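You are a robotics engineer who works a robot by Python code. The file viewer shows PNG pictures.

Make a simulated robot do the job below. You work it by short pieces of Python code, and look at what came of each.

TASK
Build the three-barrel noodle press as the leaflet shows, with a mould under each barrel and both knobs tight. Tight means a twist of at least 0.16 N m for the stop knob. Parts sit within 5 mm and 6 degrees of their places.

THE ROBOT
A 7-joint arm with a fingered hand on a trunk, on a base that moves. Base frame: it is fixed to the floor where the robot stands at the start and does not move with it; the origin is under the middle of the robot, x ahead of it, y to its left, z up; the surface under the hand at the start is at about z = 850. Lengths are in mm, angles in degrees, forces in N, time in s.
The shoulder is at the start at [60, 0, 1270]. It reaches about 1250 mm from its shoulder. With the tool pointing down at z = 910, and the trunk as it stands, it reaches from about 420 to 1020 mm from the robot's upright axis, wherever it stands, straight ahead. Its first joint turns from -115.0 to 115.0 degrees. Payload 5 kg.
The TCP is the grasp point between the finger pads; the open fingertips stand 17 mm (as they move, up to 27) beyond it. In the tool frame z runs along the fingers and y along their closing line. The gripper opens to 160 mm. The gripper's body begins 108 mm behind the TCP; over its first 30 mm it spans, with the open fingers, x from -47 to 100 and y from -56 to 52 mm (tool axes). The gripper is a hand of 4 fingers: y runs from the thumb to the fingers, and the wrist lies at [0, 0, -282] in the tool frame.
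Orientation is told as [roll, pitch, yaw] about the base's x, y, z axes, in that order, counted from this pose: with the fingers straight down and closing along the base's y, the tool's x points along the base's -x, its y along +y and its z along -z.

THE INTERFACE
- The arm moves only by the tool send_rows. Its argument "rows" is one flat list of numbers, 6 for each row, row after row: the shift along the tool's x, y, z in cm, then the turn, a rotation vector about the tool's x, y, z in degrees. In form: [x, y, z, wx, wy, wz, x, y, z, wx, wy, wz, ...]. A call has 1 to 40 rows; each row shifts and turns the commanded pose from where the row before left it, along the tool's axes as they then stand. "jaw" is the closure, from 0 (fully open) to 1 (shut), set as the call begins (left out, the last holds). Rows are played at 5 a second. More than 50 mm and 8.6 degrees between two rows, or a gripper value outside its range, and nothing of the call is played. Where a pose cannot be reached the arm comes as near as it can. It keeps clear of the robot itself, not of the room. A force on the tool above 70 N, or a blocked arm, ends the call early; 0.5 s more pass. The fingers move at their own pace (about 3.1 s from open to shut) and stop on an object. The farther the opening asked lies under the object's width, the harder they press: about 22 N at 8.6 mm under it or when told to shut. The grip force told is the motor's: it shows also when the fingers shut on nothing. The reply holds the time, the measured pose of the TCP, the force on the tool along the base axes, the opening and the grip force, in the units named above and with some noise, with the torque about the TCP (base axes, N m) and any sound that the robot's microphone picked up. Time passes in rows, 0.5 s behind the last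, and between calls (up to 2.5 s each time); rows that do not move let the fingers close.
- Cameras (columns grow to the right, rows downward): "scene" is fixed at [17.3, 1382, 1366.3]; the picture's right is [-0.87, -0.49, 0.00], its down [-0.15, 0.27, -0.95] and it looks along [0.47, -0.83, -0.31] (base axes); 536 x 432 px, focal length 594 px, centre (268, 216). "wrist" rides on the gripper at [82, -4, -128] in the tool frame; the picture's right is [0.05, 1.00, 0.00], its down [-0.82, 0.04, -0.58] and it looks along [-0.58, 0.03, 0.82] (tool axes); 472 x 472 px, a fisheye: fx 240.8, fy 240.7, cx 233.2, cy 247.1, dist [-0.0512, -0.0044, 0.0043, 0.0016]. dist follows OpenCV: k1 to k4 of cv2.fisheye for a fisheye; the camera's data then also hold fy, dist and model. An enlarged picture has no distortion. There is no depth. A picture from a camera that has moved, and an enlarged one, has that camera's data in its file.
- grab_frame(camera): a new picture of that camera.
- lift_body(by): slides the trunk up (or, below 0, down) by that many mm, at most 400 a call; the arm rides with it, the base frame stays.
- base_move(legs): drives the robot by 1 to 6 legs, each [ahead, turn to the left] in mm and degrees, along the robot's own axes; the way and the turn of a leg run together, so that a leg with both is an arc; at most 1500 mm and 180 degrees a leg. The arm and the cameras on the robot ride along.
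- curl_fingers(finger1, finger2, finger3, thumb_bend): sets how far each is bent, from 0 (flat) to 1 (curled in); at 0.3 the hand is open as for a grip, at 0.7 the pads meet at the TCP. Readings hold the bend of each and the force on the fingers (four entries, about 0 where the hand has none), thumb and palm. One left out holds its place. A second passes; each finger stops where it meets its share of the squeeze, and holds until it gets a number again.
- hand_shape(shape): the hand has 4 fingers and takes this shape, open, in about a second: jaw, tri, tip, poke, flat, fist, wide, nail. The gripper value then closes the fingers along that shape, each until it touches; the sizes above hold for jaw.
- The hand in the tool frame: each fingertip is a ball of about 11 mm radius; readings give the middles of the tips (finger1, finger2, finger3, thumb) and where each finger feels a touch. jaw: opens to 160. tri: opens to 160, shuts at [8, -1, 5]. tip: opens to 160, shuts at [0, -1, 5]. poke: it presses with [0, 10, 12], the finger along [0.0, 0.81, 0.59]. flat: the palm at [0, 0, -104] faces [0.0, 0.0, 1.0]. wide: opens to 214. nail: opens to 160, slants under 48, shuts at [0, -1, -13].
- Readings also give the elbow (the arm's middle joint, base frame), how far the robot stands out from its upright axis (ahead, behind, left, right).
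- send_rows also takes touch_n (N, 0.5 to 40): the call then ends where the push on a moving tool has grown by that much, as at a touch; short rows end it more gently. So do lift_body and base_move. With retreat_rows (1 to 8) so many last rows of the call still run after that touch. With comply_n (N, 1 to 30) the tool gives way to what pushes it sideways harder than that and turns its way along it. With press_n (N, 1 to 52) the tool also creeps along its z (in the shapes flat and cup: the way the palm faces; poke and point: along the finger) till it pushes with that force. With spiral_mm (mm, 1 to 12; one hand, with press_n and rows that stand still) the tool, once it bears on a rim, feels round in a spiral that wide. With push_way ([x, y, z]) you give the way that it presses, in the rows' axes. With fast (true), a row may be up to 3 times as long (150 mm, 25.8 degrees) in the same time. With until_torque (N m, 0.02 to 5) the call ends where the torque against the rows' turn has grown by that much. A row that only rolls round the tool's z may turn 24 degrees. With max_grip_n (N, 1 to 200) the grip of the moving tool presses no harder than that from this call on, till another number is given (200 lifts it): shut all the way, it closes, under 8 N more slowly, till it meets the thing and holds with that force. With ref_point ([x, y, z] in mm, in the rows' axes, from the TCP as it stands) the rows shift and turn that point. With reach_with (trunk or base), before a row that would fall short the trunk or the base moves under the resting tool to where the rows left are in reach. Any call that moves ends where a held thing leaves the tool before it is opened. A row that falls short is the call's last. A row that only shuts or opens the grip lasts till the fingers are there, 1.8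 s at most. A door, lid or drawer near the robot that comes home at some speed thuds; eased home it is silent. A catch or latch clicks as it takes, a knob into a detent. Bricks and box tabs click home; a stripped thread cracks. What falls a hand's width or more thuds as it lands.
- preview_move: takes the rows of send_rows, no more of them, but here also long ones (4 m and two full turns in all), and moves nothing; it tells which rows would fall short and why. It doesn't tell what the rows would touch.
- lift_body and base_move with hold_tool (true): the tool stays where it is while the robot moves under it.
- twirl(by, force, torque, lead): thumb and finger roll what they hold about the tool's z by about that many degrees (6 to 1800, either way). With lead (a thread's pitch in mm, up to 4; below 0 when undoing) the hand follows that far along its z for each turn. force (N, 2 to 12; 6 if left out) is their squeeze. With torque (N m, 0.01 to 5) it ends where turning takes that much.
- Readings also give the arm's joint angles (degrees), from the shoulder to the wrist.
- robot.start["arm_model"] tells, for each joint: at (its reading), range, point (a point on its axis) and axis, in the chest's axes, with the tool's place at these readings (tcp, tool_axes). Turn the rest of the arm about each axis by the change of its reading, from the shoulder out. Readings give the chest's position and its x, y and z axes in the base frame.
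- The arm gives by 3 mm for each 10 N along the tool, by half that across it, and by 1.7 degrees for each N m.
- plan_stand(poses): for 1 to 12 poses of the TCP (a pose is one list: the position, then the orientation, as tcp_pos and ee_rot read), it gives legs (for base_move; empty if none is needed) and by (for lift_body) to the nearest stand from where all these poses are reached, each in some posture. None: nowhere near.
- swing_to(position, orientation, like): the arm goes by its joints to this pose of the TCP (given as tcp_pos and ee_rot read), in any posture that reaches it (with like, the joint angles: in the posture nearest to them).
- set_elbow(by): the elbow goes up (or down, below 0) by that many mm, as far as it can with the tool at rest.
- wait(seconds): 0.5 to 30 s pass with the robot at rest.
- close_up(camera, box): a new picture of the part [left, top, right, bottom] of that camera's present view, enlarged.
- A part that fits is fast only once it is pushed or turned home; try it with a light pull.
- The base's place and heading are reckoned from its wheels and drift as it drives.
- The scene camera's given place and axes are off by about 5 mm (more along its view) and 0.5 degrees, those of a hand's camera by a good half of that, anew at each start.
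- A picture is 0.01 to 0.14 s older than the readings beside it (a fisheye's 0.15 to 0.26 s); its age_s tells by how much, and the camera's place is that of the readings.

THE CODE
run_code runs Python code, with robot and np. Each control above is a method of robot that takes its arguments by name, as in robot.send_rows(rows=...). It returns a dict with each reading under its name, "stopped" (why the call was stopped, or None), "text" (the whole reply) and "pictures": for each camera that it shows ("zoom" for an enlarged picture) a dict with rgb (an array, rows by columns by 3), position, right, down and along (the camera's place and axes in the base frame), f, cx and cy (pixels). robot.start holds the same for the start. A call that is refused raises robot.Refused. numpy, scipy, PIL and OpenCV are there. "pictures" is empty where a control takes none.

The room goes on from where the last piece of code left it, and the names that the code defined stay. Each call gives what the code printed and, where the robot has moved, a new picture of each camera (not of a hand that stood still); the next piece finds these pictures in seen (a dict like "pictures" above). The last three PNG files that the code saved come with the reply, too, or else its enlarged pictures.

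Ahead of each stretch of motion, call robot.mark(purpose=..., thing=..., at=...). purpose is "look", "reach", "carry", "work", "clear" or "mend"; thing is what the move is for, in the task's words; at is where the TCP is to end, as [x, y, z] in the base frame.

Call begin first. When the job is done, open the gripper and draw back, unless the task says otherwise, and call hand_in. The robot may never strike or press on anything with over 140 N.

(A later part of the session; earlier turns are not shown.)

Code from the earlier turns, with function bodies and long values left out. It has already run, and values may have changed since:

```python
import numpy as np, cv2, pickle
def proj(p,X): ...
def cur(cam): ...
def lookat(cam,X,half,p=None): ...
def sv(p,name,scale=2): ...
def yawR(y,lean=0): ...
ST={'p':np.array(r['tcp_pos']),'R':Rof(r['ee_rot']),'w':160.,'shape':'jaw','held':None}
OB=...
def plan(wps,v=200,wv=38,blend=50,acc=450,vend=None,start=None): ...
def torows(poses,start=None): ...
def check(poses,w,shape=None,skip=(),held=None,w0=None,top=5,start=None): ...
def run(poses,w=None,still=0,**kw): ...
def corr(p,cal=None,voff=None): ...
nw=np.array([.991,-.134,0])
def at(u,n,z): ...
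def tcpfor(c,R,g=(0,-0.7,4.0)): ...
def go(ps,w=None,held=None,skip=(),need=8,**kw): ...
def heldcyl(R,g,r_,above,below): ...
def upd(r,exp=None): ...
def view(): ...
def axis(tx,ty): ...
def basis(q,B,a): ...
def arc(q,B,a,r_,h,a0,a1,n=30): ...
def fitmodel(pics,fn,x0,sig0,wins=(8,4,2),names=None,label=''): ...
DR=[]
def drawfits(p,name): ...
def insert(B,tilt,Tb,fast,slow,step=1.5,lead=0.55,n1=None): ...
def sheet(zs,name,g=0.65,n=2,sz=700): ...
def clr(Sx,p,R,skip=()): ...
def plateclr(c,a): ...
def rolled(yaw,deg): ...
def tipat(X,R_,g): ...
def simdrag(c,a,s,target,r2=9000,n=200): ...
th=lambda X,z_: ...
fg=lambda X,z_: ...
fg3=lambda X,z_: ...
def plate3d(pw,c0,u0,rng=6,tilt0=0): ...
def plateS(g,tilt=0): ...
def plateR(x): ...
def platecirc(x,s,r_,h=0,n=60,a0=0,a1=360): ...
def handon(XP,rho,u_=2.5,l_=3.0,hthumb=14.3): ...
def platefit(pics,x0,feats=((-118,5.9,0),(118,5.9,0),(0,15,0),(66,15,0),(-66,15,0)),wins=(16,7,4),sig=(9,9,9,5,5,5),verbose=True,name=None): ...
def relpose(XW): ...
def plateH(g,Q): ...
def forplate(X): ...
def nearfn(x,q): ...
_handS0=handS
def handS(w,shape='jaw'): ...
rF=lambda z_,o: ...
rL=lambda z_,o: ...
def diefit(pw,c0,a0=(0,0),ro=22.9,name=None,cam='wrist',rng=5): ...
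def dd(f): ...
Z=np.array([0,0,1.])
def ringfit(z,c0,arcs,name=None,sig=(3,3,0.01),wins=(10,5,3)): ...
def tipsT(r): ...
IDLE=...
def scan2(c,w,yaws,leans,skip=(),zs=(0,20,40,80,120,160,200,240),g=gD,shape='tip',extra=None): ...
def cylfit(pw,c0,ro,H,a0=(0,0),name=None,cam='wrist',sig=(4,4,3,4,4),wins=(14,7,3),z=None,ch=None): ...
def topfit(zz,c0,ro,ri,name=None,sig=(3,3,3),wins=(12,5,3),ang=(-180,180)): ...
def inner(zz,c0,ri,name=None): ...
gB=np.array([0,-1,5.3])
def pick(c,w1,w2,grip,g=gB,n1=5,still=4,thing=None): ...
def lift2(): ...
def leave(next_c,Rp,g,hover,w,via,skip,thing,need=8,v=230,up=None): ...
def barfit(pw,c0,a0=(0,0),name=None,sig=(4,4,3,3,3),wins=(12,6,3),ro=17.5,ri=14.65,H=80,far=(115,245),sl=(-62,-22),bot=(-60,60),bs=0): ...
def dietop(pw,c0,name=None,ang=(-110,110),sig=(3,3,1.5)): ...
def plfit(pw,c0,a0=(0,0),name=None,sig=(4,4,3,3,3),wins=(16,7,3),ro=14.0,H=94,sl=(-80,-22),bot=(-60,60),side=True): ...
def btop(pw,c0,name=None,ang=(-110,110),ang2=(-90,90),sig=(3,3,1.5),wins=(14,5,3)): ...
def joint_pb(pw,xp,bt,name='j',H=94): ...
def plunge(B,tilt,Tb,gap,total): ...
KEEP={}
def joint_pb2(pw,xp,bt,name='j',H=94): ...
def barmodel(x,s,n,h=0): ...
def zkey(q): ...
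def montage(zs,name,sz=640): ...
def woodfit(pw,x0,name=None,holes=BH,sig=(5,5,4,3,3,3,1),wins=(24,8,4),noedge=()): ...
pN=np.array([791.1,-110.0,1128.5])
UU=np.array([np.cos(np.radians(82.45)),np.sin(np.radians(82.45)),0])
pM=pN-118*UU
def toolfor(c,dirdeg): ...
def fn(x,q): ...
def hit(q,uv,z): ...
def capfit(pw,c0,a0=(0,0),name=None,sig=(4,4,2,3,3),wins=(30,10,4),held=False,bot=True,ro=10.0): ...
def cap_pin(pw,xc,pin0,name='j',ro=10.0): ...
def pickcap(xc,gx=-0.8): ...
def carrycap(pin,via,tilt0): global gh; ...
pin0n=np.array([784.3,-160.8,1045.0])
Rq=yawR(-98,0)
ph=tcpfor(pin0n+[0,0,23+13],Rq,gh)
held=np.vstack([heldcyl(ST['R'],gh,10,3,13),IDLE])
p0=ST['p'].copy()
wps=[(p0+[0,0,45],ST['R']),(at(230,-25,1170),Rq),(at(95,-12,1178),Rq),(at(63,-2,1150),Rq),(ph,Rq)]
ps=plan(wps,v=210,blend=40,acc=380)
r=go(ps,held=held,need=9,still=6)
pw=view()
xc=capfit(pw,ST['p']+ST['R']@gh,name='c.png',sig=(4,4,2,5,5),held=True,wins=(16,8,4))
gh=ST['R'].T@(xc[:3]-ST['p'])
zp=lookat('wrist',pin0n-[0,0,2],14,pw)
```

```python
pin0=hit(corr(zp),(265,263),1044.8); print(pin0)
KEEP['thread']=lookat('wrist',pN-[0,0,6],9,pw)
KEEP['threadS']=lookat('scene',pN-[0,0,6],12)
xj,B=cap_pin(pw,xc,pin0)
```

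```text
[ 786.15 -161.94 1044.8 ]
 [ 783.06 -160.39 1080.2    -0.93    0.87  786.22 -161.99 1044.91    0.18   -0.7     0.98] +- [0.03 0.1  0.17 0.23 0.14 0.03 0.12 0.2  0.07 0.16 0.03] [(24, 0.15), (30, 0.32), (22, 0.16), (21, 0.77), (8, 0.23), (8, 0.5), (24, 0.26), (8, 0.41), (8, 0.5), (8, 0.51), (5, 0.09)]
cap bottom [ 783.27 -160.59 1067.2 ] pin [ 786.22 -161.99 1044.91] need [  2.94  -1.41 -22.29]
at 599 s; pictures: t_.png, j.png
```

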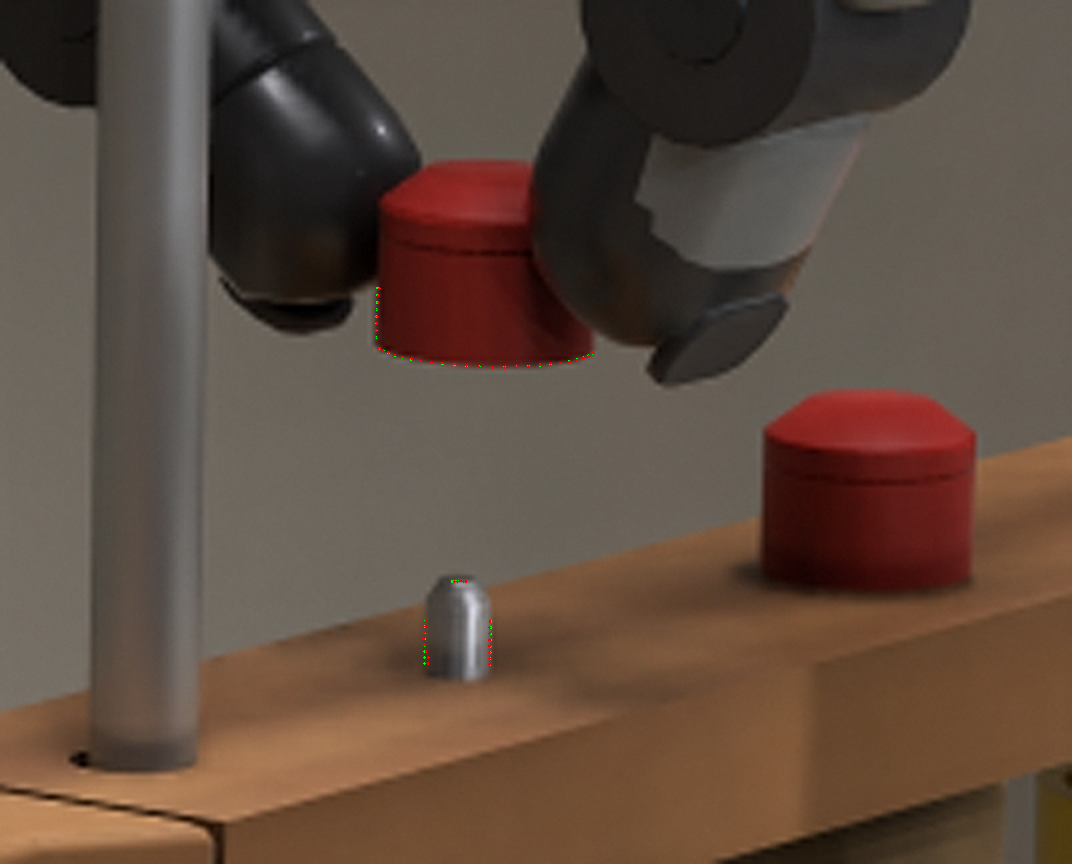

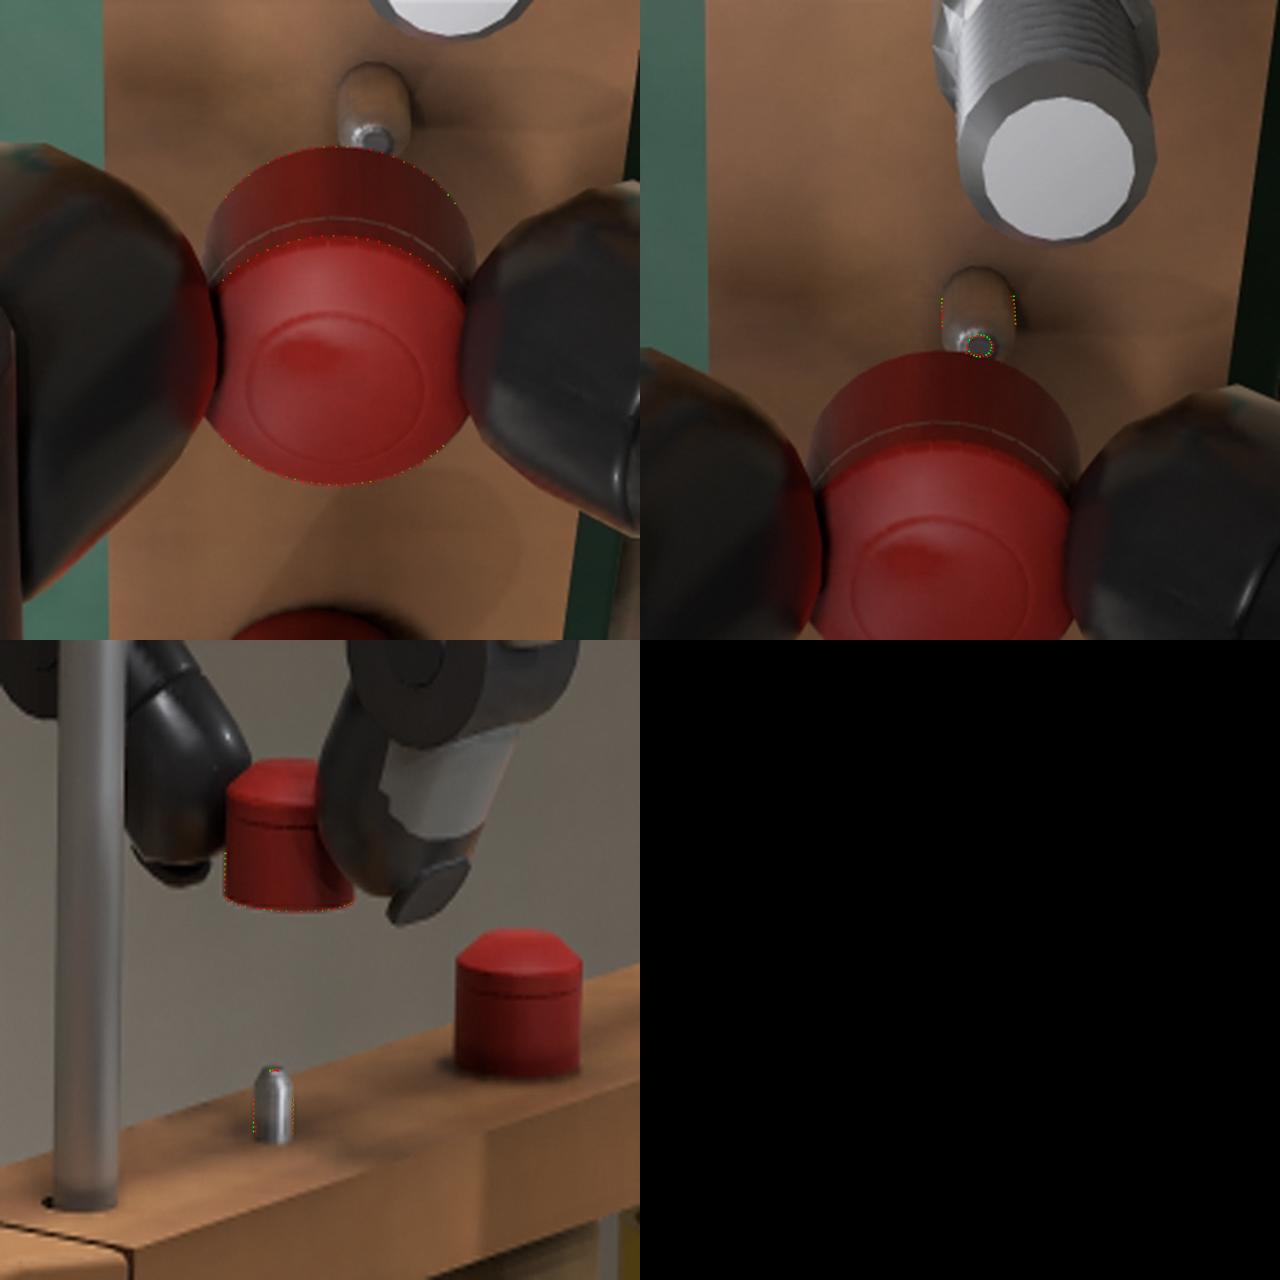

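```python
ps=insert(B,xj[3:5]*0.9,xj[5:7]+[0,0.1],19,13,step=1.0,n1=5,lead=0.6)
r=run(ps,touch_n=4); print(r['stopped'])
pw=view(); xc=capfit(pw,ST['p']+ST['R']@gh,name='c.png',sig=(4,4,2,5,5),held=True,wins=(16,8,4))
print(ST['R'].T@(xc[:3]-ST['p']))
z0=lookat('scene',pin0n+[0,0,-10],36); sv(z0,'s.png',2)
```

```text
t 603.2 tcp [786.4, -161.1, 1055.8] [-0.5, 0.6, -98.0] F [0.5, 0.4, 1.6] T [-0.02, 0.01, 0.03] w 16.3 grip 6.4 [0.0, 3.4, 0.1, 0.0, 3.7, 0.0] 
   dev [-1.1  -1.2   0.07 -0.13 -0.46 -0.02] est [ 787.21 -160.23 1055.77]
    ['touch: [-, [-1.3, 9.8, 5.8], -, [-2.3, -10.5, 5.3]]', 'heard: snap', 'stops so far: 1, the hardest at 72 N']
None
 [ 785.64 -162.5  1048.52    1.91    1.39] +- [0.14 0.26 0.34 1.39 1.3 ] [(3, 0.11), (30, 0.14), (6, 0.55)]
[-2.49 -0.68  7.27]
at 603 s; pictures: scene, wrist, c.png, s.png
```

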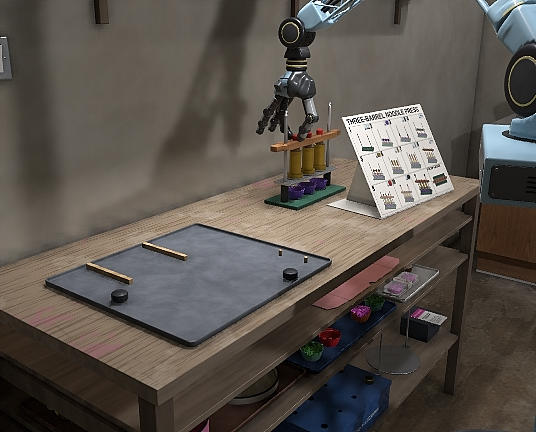

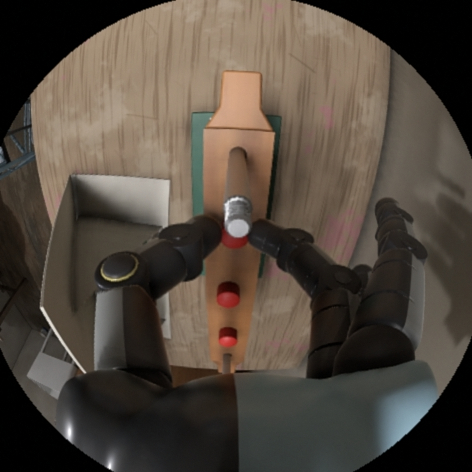

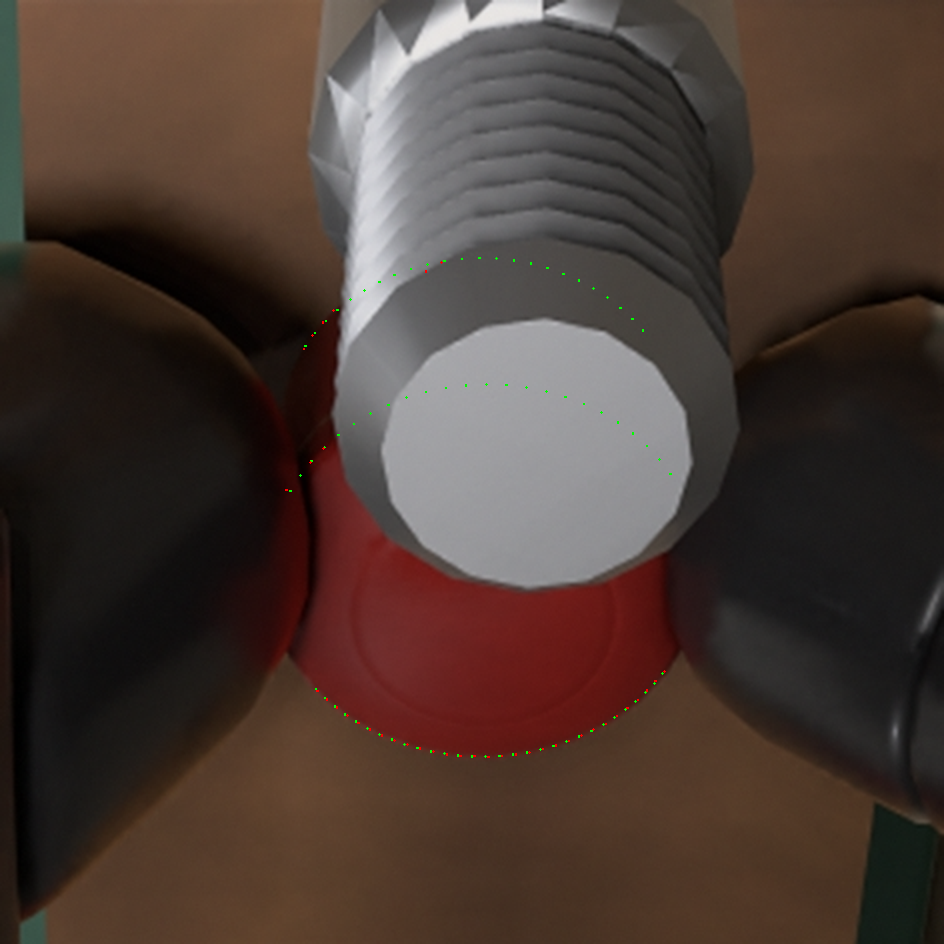

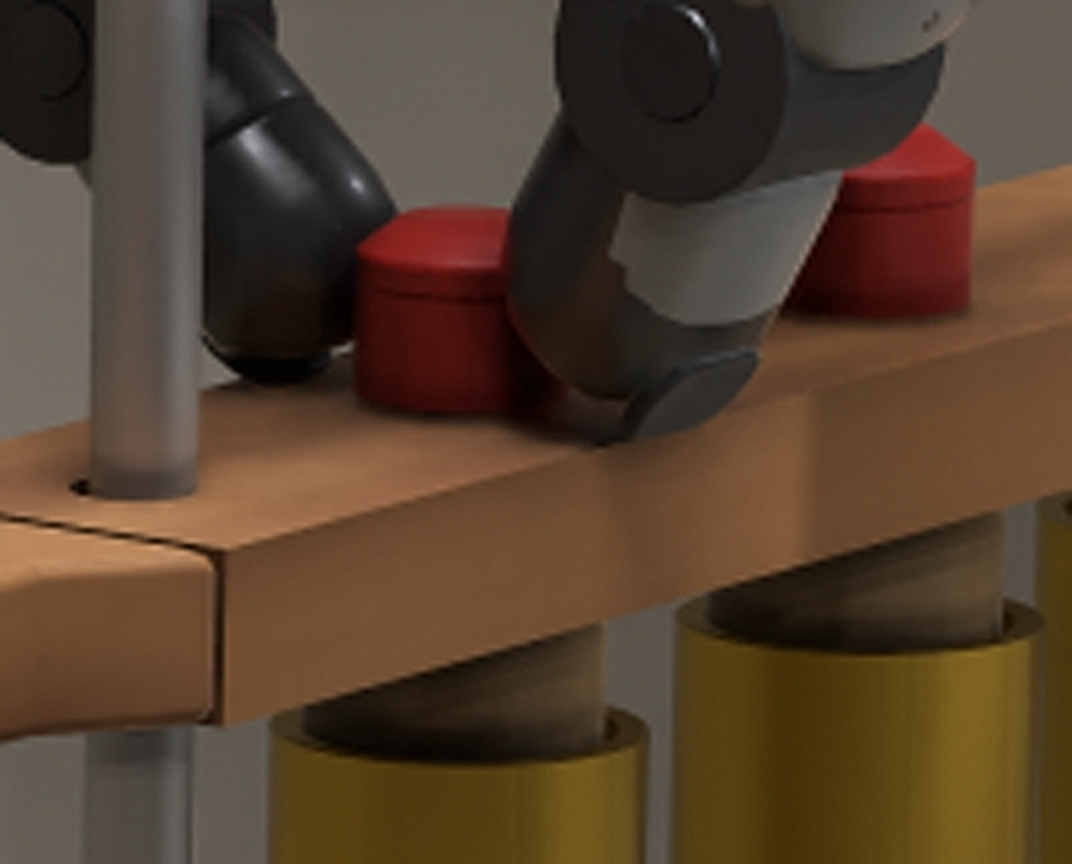

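```python
zt=lookat('wrist',pN-[0,0,5],8,pw); q=corr(zt)
def fn(x,q): return [(arc(q,x[:3],Z,2.97,0,-180,180,48),-1,(1,1,1))]
DR.clear(); xt=fitmodel([zt],fn,[791.8,-110,1128.5],(3,3,3),wins=(50,20,8,4)); drawfits(zt,'a.png')
e1,e2,D=basis(q,xt,Z)
hs=np.arange(0,-15,-0.02); P_=xt+3.95*e1+np.outer(hs,Z); uv=proj(q,P_)
from scipy.ndimage import map_coordinates,gaussian_filter1d
g=zt['rgb'].astype(float).mean(2); v=gaussian_filter1d(map_coordinates(g,[uv[:,1]-.5,uv[:,0]-.5],order=1,mode='nearest'),3)
from scipy.signal import find_peaks
pk,_=find_peaks(-v,prominence=3); print(hs[pk],np.diff(hs[pk]))
p0=ST['p'].copy()
robot.mark(purpose='work',thing='cap',at=p0.tolist())
r=run([(p0+[0,0,1.3],ST['R']),(p0+[0,0,2.6],ST['R'])],still=3)
z=lookat('scene',pin0n+[0,0,-10],36); sheet([z0,z],'s.png',g=0.9)
```

```text
[ 791.86 -110.25 1127.62] +- [0.01 0.08 0.13] [(48, 0.32)]
[ -1.46  -2.82  -4.12  -5.32  -6.6   -7.88  -9.16 -10.4 ] [-1.36 -1.3  -1.2  -1.28 -1.28 -1.28 -1.24]
t 604.4 tcp [786.6, -161.0, 1057.8] [-0.5, 0.7, -98.0] F [0.02, -0.1, -1.46] T [0.0, 0.03, -0.02] w 16.9 grip 3.9 [0.0, 2.3, 0.1, 0.1, 2.2, 0.0] 
   dev [-0.15 -0.78 -0.6   0.02 -0.31 -0.01] est [ 786.75 -160.24 1058.38]
    ['touch: [-, [-1.0, 9.1, 5.5], -, [-1.9, -10.0, 5.8]]', 'stops so far: 1, the hardest at 72 N']
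at 604 s; pictures: scene, wrist, a.png, s.png
```

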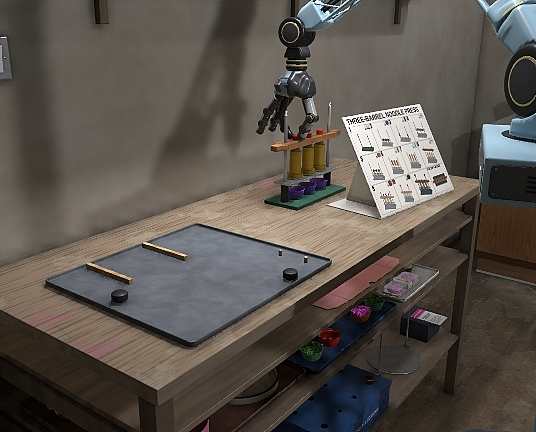

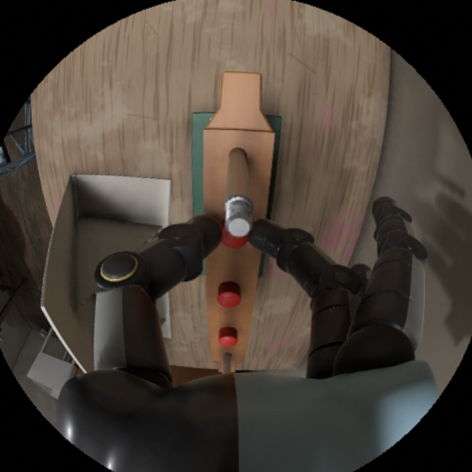

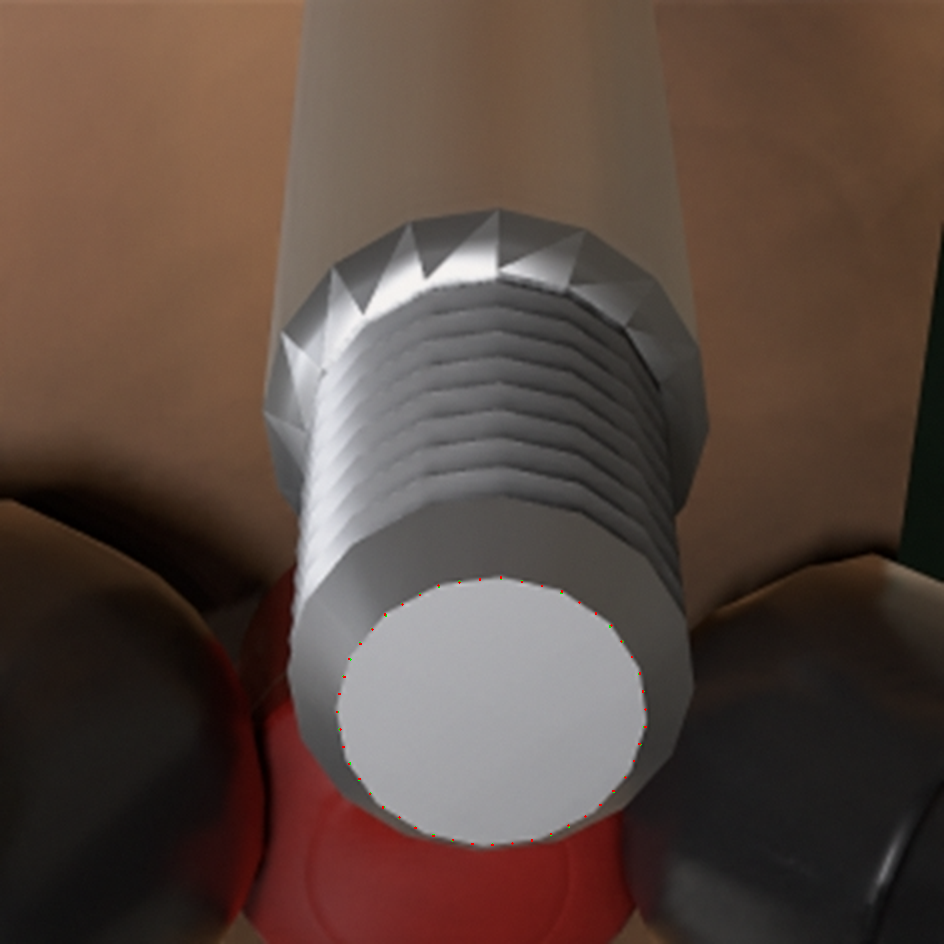

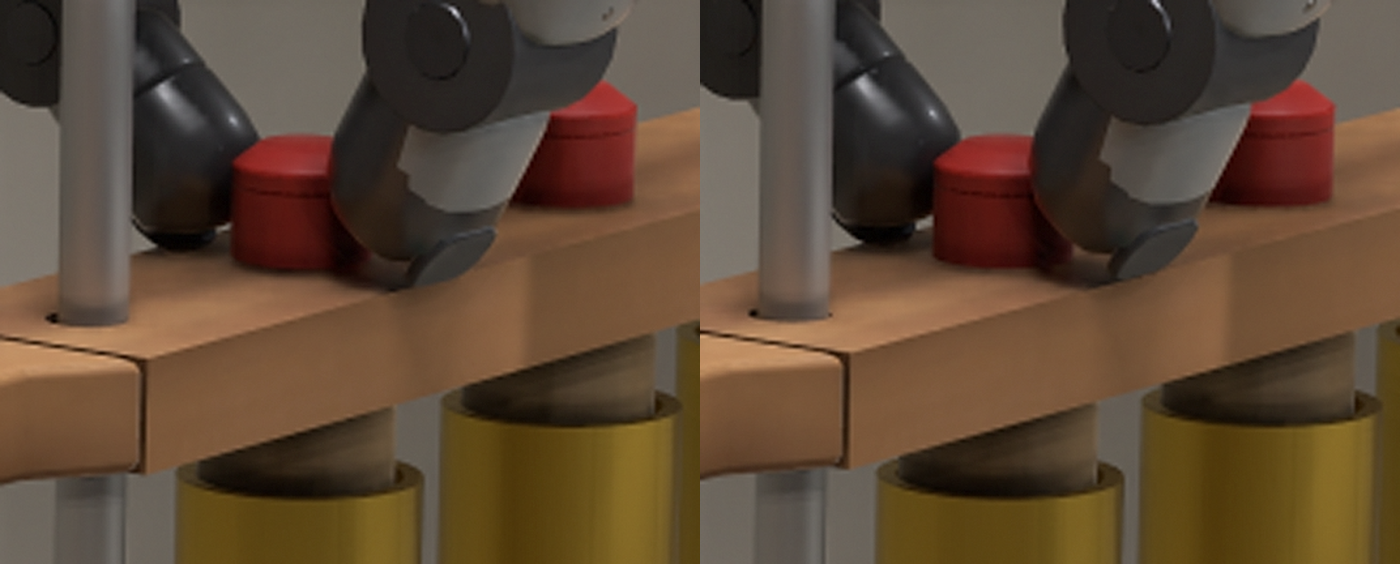

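```python
import inspect
ps_=cur('scene'); sv(ps_,'s.png',2)
z1=lookat('scene',[534.5,357.5,865],30,ps_); z2=lookat('scene',[770.5,613.5,865],30,ps_)
z3=lookat('scene',[780,-200,1020],170,ps_)
pw=view()
sheet([z1,z2,z3,pw],'a.png')
import glob,os
print(sorted(glob.glob('*.png'),key=os.path.getmtime)[:60])
```

```text
['trayL.png', 'trayR.png', 'l1.png', 'l2.png', 'l3.png', 'l4.png', 'l5.png', 'l6.png', 'w3.png', 's2.png', 's3.png', 'w2.png', 'w1.png', 's1.png', 'u.png', 'd2.png', 'r0.png', 'r1.png', 'd.png', 'k.png', 'leaf.png', 'tmp.png', 'bar.png', 'w.png', 't.png', 'b.png', 'c3.png', 'st.png', 'p.png', 'j.png', 'c.png', 's.png', 'a.png']
at 604 s; pictures: s.png, a.png
```

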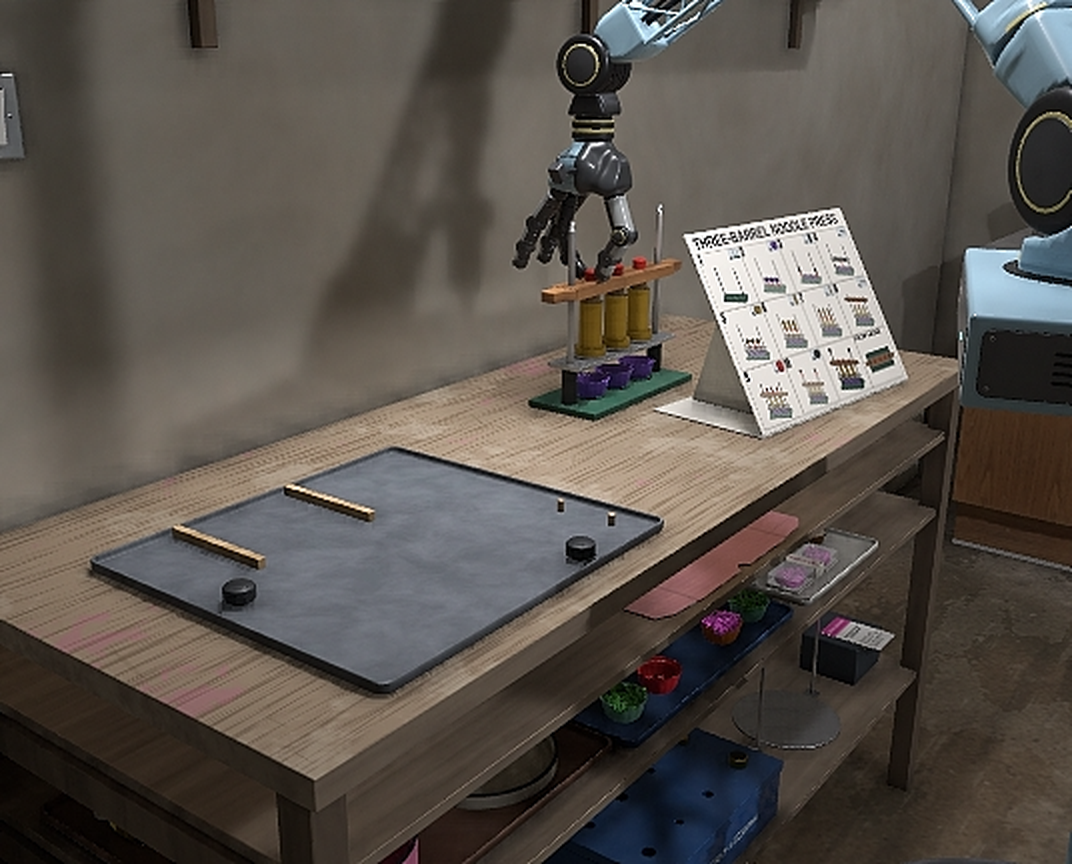

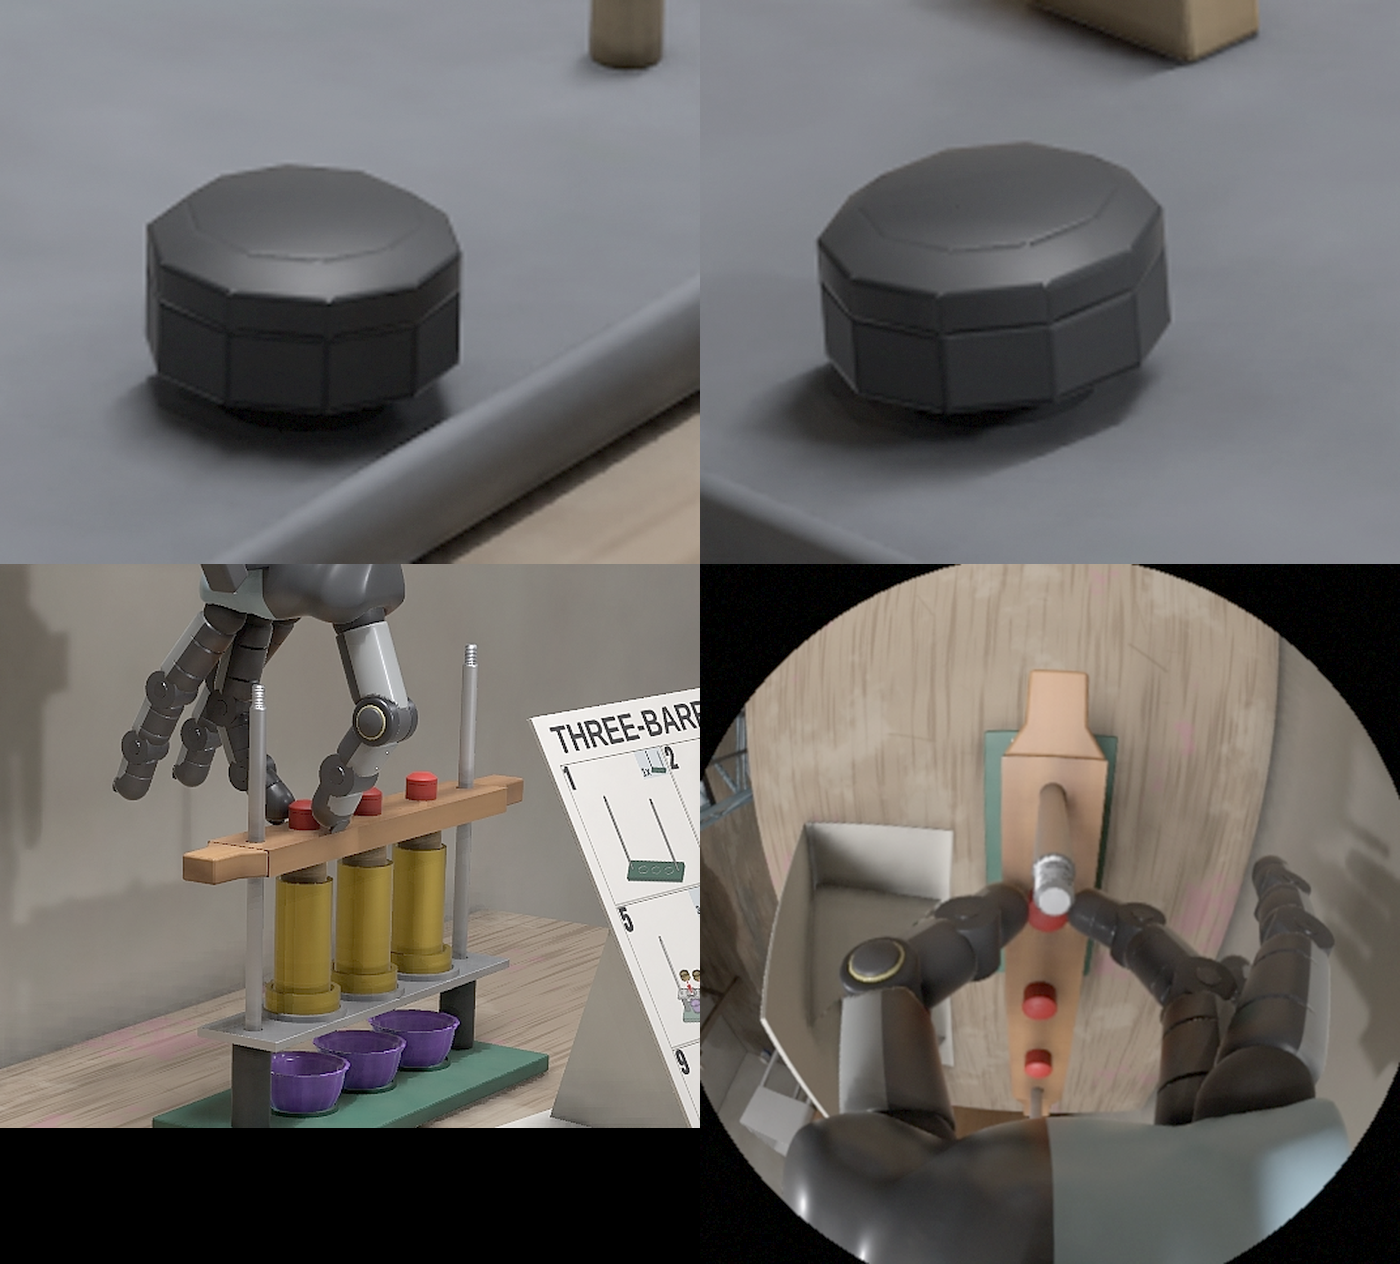

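```python
a_=robot.close_up(camera='scene',box=[385,168,430,213])['pictures']['zoom']
b_=robot.close_up(camera='scene',box=[408,158,453,203])['pictures']['zoom']
sheet([a_,b_],'a.png',g=1.0)
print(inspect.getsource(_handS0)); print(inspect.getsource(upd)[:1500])
```

```text
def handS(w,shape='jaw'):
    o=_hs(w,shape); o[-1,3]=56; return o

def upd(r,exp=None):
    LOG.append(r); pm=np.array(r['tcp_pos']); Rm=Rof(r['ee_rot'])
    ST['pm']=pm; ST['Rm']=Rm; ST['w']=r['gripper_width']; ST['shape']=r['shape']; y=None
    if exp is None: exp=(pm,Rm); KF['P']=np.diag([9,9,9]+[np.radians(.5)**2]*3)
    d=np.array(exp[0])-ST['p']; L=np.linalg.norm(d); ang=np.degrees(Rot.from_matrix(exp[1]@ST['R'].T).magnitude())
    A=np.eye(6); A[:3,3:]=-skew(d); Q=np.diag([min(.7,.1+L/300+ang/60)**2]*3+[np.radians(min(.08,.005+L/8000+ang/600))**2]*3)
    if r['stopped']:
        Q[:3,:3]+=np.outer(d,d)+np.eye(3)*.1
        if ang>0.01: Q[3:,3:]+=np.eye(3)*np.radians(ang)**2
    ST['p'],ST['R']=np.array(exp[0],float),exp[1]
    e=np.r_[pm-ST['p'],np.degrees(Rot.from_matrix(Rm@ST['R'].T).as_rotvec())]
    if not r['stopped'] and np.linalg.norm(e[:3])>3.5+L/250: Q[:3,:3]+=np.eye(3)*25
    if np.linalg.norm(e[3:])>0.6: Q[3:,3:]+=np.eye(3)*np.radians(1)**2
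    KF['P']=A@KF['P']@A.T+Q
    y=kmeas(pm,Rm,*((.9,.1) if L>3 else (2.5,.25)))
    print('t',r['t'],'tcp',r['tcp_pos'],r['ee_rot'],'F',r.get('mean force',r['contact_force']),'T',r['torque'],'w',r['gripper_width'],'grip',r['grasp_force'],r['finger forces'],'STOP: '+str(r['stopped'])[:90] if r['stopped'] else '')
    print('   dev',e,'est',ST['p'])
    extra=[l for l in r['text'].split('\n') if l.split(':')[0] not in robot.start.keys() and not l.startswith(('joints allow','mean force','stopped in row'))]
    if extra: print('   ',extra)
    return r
at 604 s; pictures: a.png
```

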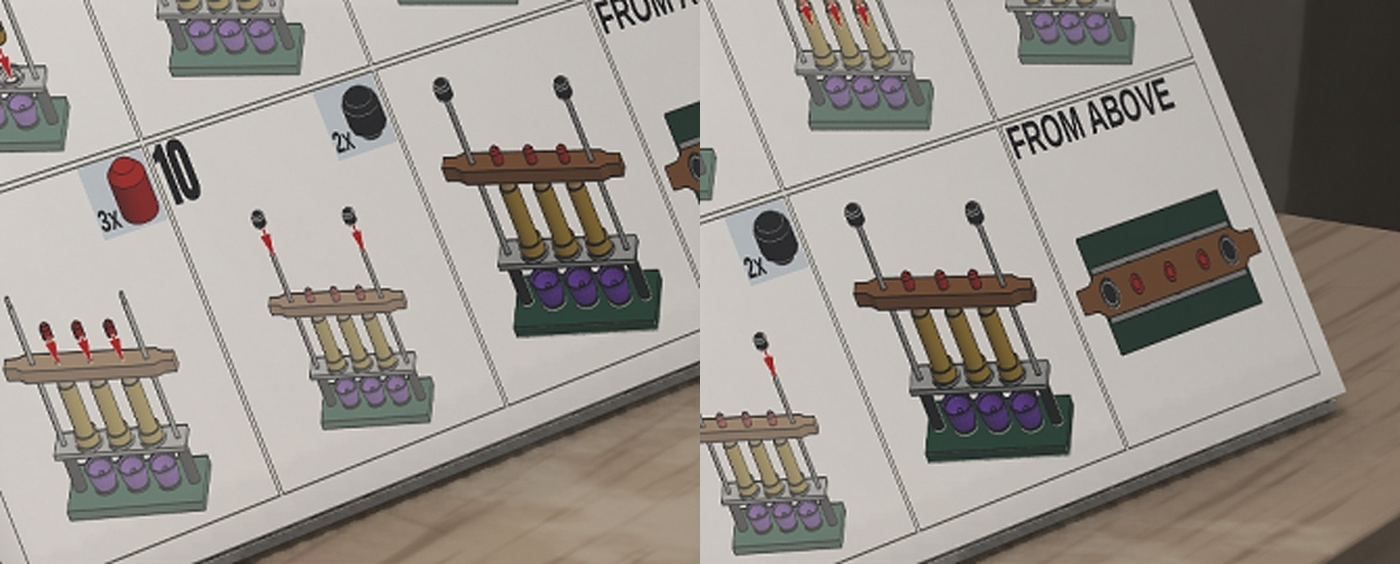

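```python
OB['C0']=(785.5,-161.5,10,1037,1053)
GREY=(1/3,1/3,1/3)
def kverts(c,ph,r_,h,a=np.array([0,0,1.])):
    e1=np.array([1.,0,0]); e1=e1-a*(e1@a); e1/=np.linalg.norm(e1); e2=np.cross(a,e1)
    t=np.radians(ph+36*np.arange(11)); return np.array(c)+a*h+r_*(np.outer(np.cos(t),e1)+np.outer(np.sin(t),e2))
from scipy.optimize import least_squares
# vertices read in the zooms (700 px wide sheet)
def fitk(z,pts_top,pts_bot,c0):
    q=corr(z); s=z['rgb'].shape[1]/700
    best=None
    for ph in range(0,36,6):
        def res(x):
            o=[]
            for P_,h in ((pts_top,x[4]),(pts_bot,5)):
                uv=proj(q,kverts([x[0],x[1],854.5],x[2],x[3],h))
                for p in P_:
                    d=uv-np.array(p)*s; o+=list(d[np.argmin((d**2).sum(1))])
            return o
        r=least_squares(res,[c0[0],c0[1],ph,16,17])
        if best is None or r.cost<best.cost: best=r
    print(best.x,best.cost); return best.x
xk1=fitk(z1,[(147,228),(163,267),(231,295),(329,302),(417,286),(461,251),(446,211),(379,178),(289,165)],[(229,404),(327,414),(414,396),(459,360)],(534.5,357.5))
xk2=fitk(z2,[(118,240),(151,280),(240,296),(346,283),(432,250),(463,204),(418,163),(327,143)],[(156,395),(244,414),(353,401),(440,365),(471,320)],(770.5,613.5))
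for nm,x in (('k1',xk1),('k2',xk2)):
    ys=[round(((x[2]+18-90)%36)+36*k) for k in range(-5,5)]
    print(nm,'flat yaws',ys)
    scan2([x[0],x[1],868.8],46,ys,[0],skip=(nm,'floor'),g=gB)
```

```text
[533.76 355.62  17.49  15.96  17.02] 64.43497442069865
[769.83 612.87   8.9   16.06  17.25] 56.72539620872066
k1 flat yaws [-163, -127, -91, -55, -19, 17, 53, 89, 125, 161]
lean 0 -163:-3peg1/1rimF  -127:-2rimF/2peg2  -91:-0rimF/57peg2  -55:-2rimF/67peg1  -19:4rimF/48peg1  17:0rimF/43peg1  53:-3rimF/59peg1  89:-1rimF/81peg1  125:-3rimF/34rimR  161:-2peg1/6rimF
k2 flat yaws [-171, -135, -99, -63, -27, 9, 45, 81, 117, 153]
lean 0 -171:-0rimL/4stick1  -135:3stick1/9rimL  -99:3rimL/15stick1  -63:2rimL/56rimB  -27:-0rimL/53stick1  9:-1rimL/34stick1  45:-1rimL/30stick1  81:-0rimL/47stick1  117:10rimL/68stick1  153:0rimL/50stick1
at 604 s; pictures: none, as the robot has not moved
```

```python
gK=np.array([0,-1.0,5.3])
k2c=np.array([770.0,613.0,868.8]); k1c=np.array([534.0,356.0,868.8])
p0=ST['p'].copy(); Rn=ST['R']; Rp=yawR(117)
wps=[(p0+[0,0,50],Rn),(at(60,-15,1172),Rn),(at(200,-30,1168),yawR(-70)),(np.array([775,300,1100.]),yawR(10)),(tcpfor(k2c+[0,-40,150],Rp,gK),yawR(100)),(tcpfor(k2c+[0,0,75],Rp,gK),Rp),(tcpfor(k2c+[0,0,28],Rp,gK),Rp)]
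psK=[(p0,Rn)]*2+plan(wps,v=230,wv=42,blend=55)
check(psK,48,skip=('Bar','P0p','C0','floor'))
print(len(psK)); 
if len(psK)<=40: print(robot.preview_move(rows=torows(psK))['text'])
pF=np.array([760.2,-344.2,1128.3])
for nm,pp in (('far',pF),('near',pN)):
    for z in (1141.5,1130):
        print(nm,z); scan2([pp[0],pp[1],z],30,range(80,-300,-30),[0],skip=('postF' if nm=='far' else 'postN','floor'),zs=(0,),g=gK)
print(pN, nw)
```

```text
33 rows; clearance [('k2', (18.6, 32)), ('P0', (21.4, 0)), ('postN', (23.1, 6)), ('rimL', (30.7, 32)), ('B0', (33.6, 0))]
33
every row is in reach
fingertips at the last pose, as now bent (base frame): [[690.0, 538.0, 905.0], [755.0, 605.0, 898.0], [662.0, 591.0, 906.0], [790.0, 622.0, 900.0]]
far 1141.5
lean 0 80:44leaf/90C2  50:44leaf/84C2  20:65leaf/78C1  -10:79C2/80C1  -40:80C2/81C1  -70:85C2/93Bar  -100:91C2/93Bar  -130:85C2/93Bar  -160:81C2/88P2p  -190:80C2/87P2p  -220:81leaf/81C2  -250:49leaf/86C2  -280:44leaf/90C2
far 1130
lean 0 80:35leaf/80C2  50:36leaf/73C2  20:59leaf/67C1  -10:67C2/69C1  -40:69C2/70C1  -70:75C2/81Bar  -100:81C2/81Bar  -130:74C2/81Bar  -160:70C2/77P2p  -190:68C2/76P2p  -220:70C2/76leaf  -250:41leaf/75C2  -280:35leaf/80C2
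near 1141.5
lean 0 80:45leaf/89C0  50:84C0/90leaf  20:80C0/89P0p  -10:79C0/87P0p  -40:81C0/89P0p  -70:85C0/93Bar  -100:88C0/93Bar  -130:83C0/92P0p  -160:78C1/79C0  -190:78C0/80C1  -220:51leaf/79C1  -250:45leaf/84C0  -280:45leaf/89C0
near 1130
lean 0 80:39leaf/79C0  50:73C0/81Bar  20:69C0/78P0p  -10:68C0/76P0p  -40:70C0/78P0p  -70:74C0/81Bar  -100:78C0/81Bar  -130:72C0/81Bar  -160:67C1/68C0  -190:67C0/69C1  -220:45leaf/68C1  -250:37leaf/74C0  -280:39leaf/79C0
[ 791.1 -110.  1128.5] [ 0.99 -0.13  0.  ]
at 604 s; pictures: scene, wrist
```

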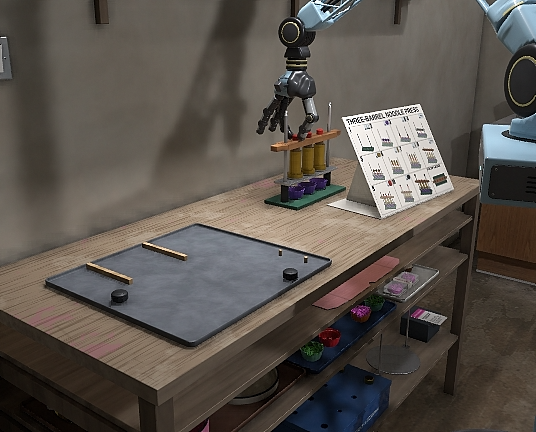

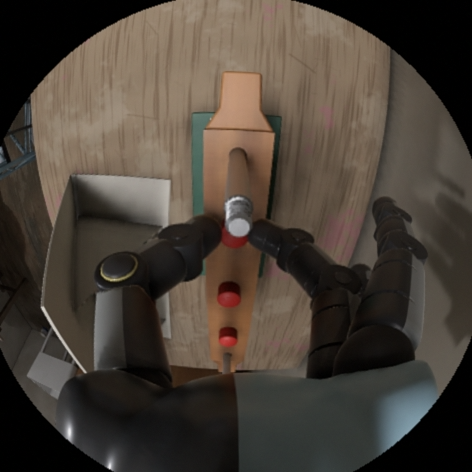

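```python
robot.mark(purpose='reach',thing='stop knob',at=tcpfor(k2c,Rp,gK).tolist())
r=go(psK,w=48,skip=('Bar','P0p','C0'),still=6,max_grip_n=200)
pw=view(); zz=lookat('wrist',[770,613,868],30,pw); ps_=cur('scene')
sheet([zz,lookat('scene',[770,613,885],60,ps_),lookat('scene',[780,-200,1030],110,ps_)],'a.png')
print(r['fingertips'],r['joints allow'] if 'joints allow' in r else '')
```

```text
33 rows; clearance [('k2', (18.6, 32)), ('P0', (21.4, 0)), ('postN', (23.1, 6)), ('rimL', (30.7, 32)), ('B0', (33.6, 0))]
wrist high: max z 1453, max n 795
t 613.6 tcp [770.5, 612.1, 903.6] [0.0, 0.2, 116.8] F [-0.12, -0.21, -0.21] T [0.0, 0.0, 0.0] w 47.6 grip 0.1 [0.1, 0.1, 0.0, 0.0, 0.0, 0.1] 
   dev [ 1.39 -0.45  1.5  -0.18 -0.09 -0.2 ] est [769.96 612.36 902.78]
    ['stops so far: 1, the hardest at 72 N']
[[30.6, 124.6, -14.5], [0.3, 34.4, 6.7], [-30.0, 125.4, -15.4], [0.3, -36.8, 3.9]]
at 614 s; pictures: scene, wrist, a.png
```

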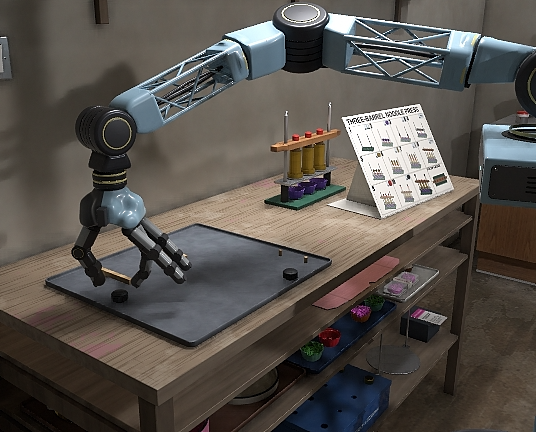

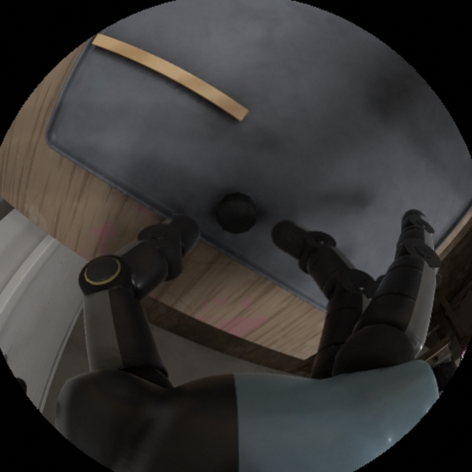

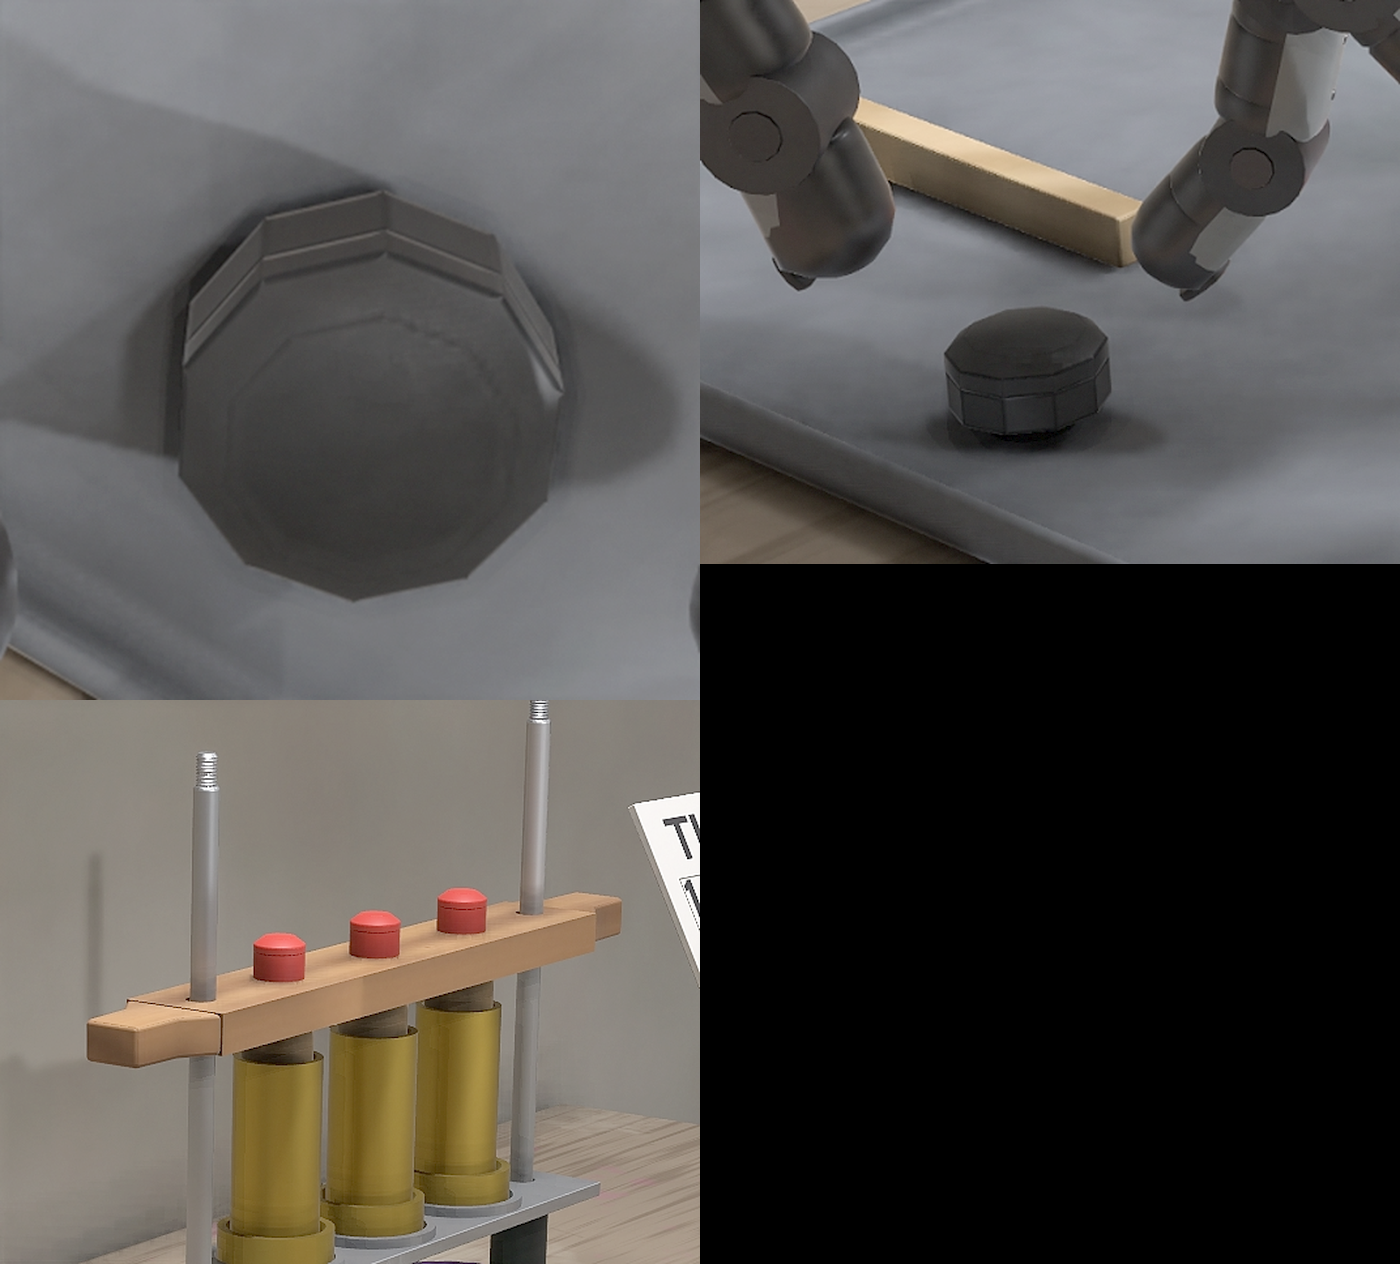

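```python
def kedge(c,ph,r_,h,a,k,n=8,t0=.15,t1=.85):
    V=kverts(c,ph,r_,h,a); t=np.linspace(t0,t1,n)[:,None]; P_=V[k]*(1-t)+V[k+1]*t
    o=(V[k]+V[k+1])/2-(np.array(c)+a*h); o/=np.linalg.norm(o); return (P_,P_+o*.5),o
def knobfit(pw,c0,ph0,a0=(0,0),sig=(4,4,2,10,.01,.01),wins=(25,10,4),name=None,held=False,extra=None):
    """c0: centre of the knob's underside"""
    zz=lookat('wrist',np.array(c0)+[0,0,12],28,pw); q0=corr(zz); a_=axis(*a0); e1,e2,D=basis(q0,np.array(c0,float),a_)
    side=[kedge(c0,ph0,16,17,a_,k)[1]@e1 for k in range(10)]
    def fn(x,q):
        a=axis(x[4],x[5]); o=[]
        for k in range(10):
            if side[k]<-0.4: o.append((kedge(x[:3],x[3],16,17,a,k)[0],1,GREY))
            elif side[k]>0.4:
                o.append((kedge(x[:3],x[3],16,5,a,k)[0],0,GREY))
                o.append((kedge(x[:3],x[3],16,17,a,k)[0],0,GREY))
            elif not held: o.append((kedge(x[:3],x[3],16,17,a,k)[0],1,GREY))
        return o
    DR.clear(); x_=fitmodel([zz],fn,[*c0,ph0,*a0],sig,wins=wins)
    if name: drawfits(zz,name)
    return x_
def vfit(z,top,bot,c0,ph0,sig=(4,4,3,10,.01,.01),a0=(0,0),sz=700):
    q=corr(z); s=z['rgb'].shape[1]/sz; x0=np.array([*c0,ph0,*a0],float)
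    def res(x):
        o=[]
        for P_,h in ((top,17),(bot,5)):
            uv=proj(q,kverts(x[:3],x[3],16,h,axis(x[4],x[5])))
            for p in P_:
                d=uv-np.array(p)*s; o+=list(d[np.argmin((d**2).sum(1))]/2)
        return np.r_[o,(x-x0)/np.array(sig)]
    r=least_squares(res,x0); print('vfit',r.x,r.cost); return r.x
x_=vfit(zz,[(181,472),(245,562),(354,602),(467,577),(546,500),(560,395),(502,298),(386,256),(262,283),(186,368)],[(268,215),(385,191),(496,236)],[770,613,854.5],8.9)
x_=knobfit(pw,x_[:3],x_[3],wins=(8,4),name='b.png')
print(ST['p'], 'flat yaw',(x_[3]+18-90)%36+108)
```

```text
vfit [768.45 613.9  852.11   7.14   0.     0.  ] 4.83709280158692
 [768.95 613.2  853.59   7.09   0.    -0.  ] +- [0.04 0.07 0.15 0.37 0.01 0.01] [(1, 0.71), (8, 0.09), (8, 0.1), (8, 0.13), (8, 0.19), (8, 0.83), (8, 0.09), (5, 0.53), (8, 2.77), 0, (8, 0.38), (6, 0.75), (8, 0.11), (8, 0.63)]
[770.23 613.03 903.29] flat yaw 115.0939027534228
at 614 s; pictures: b.png
```

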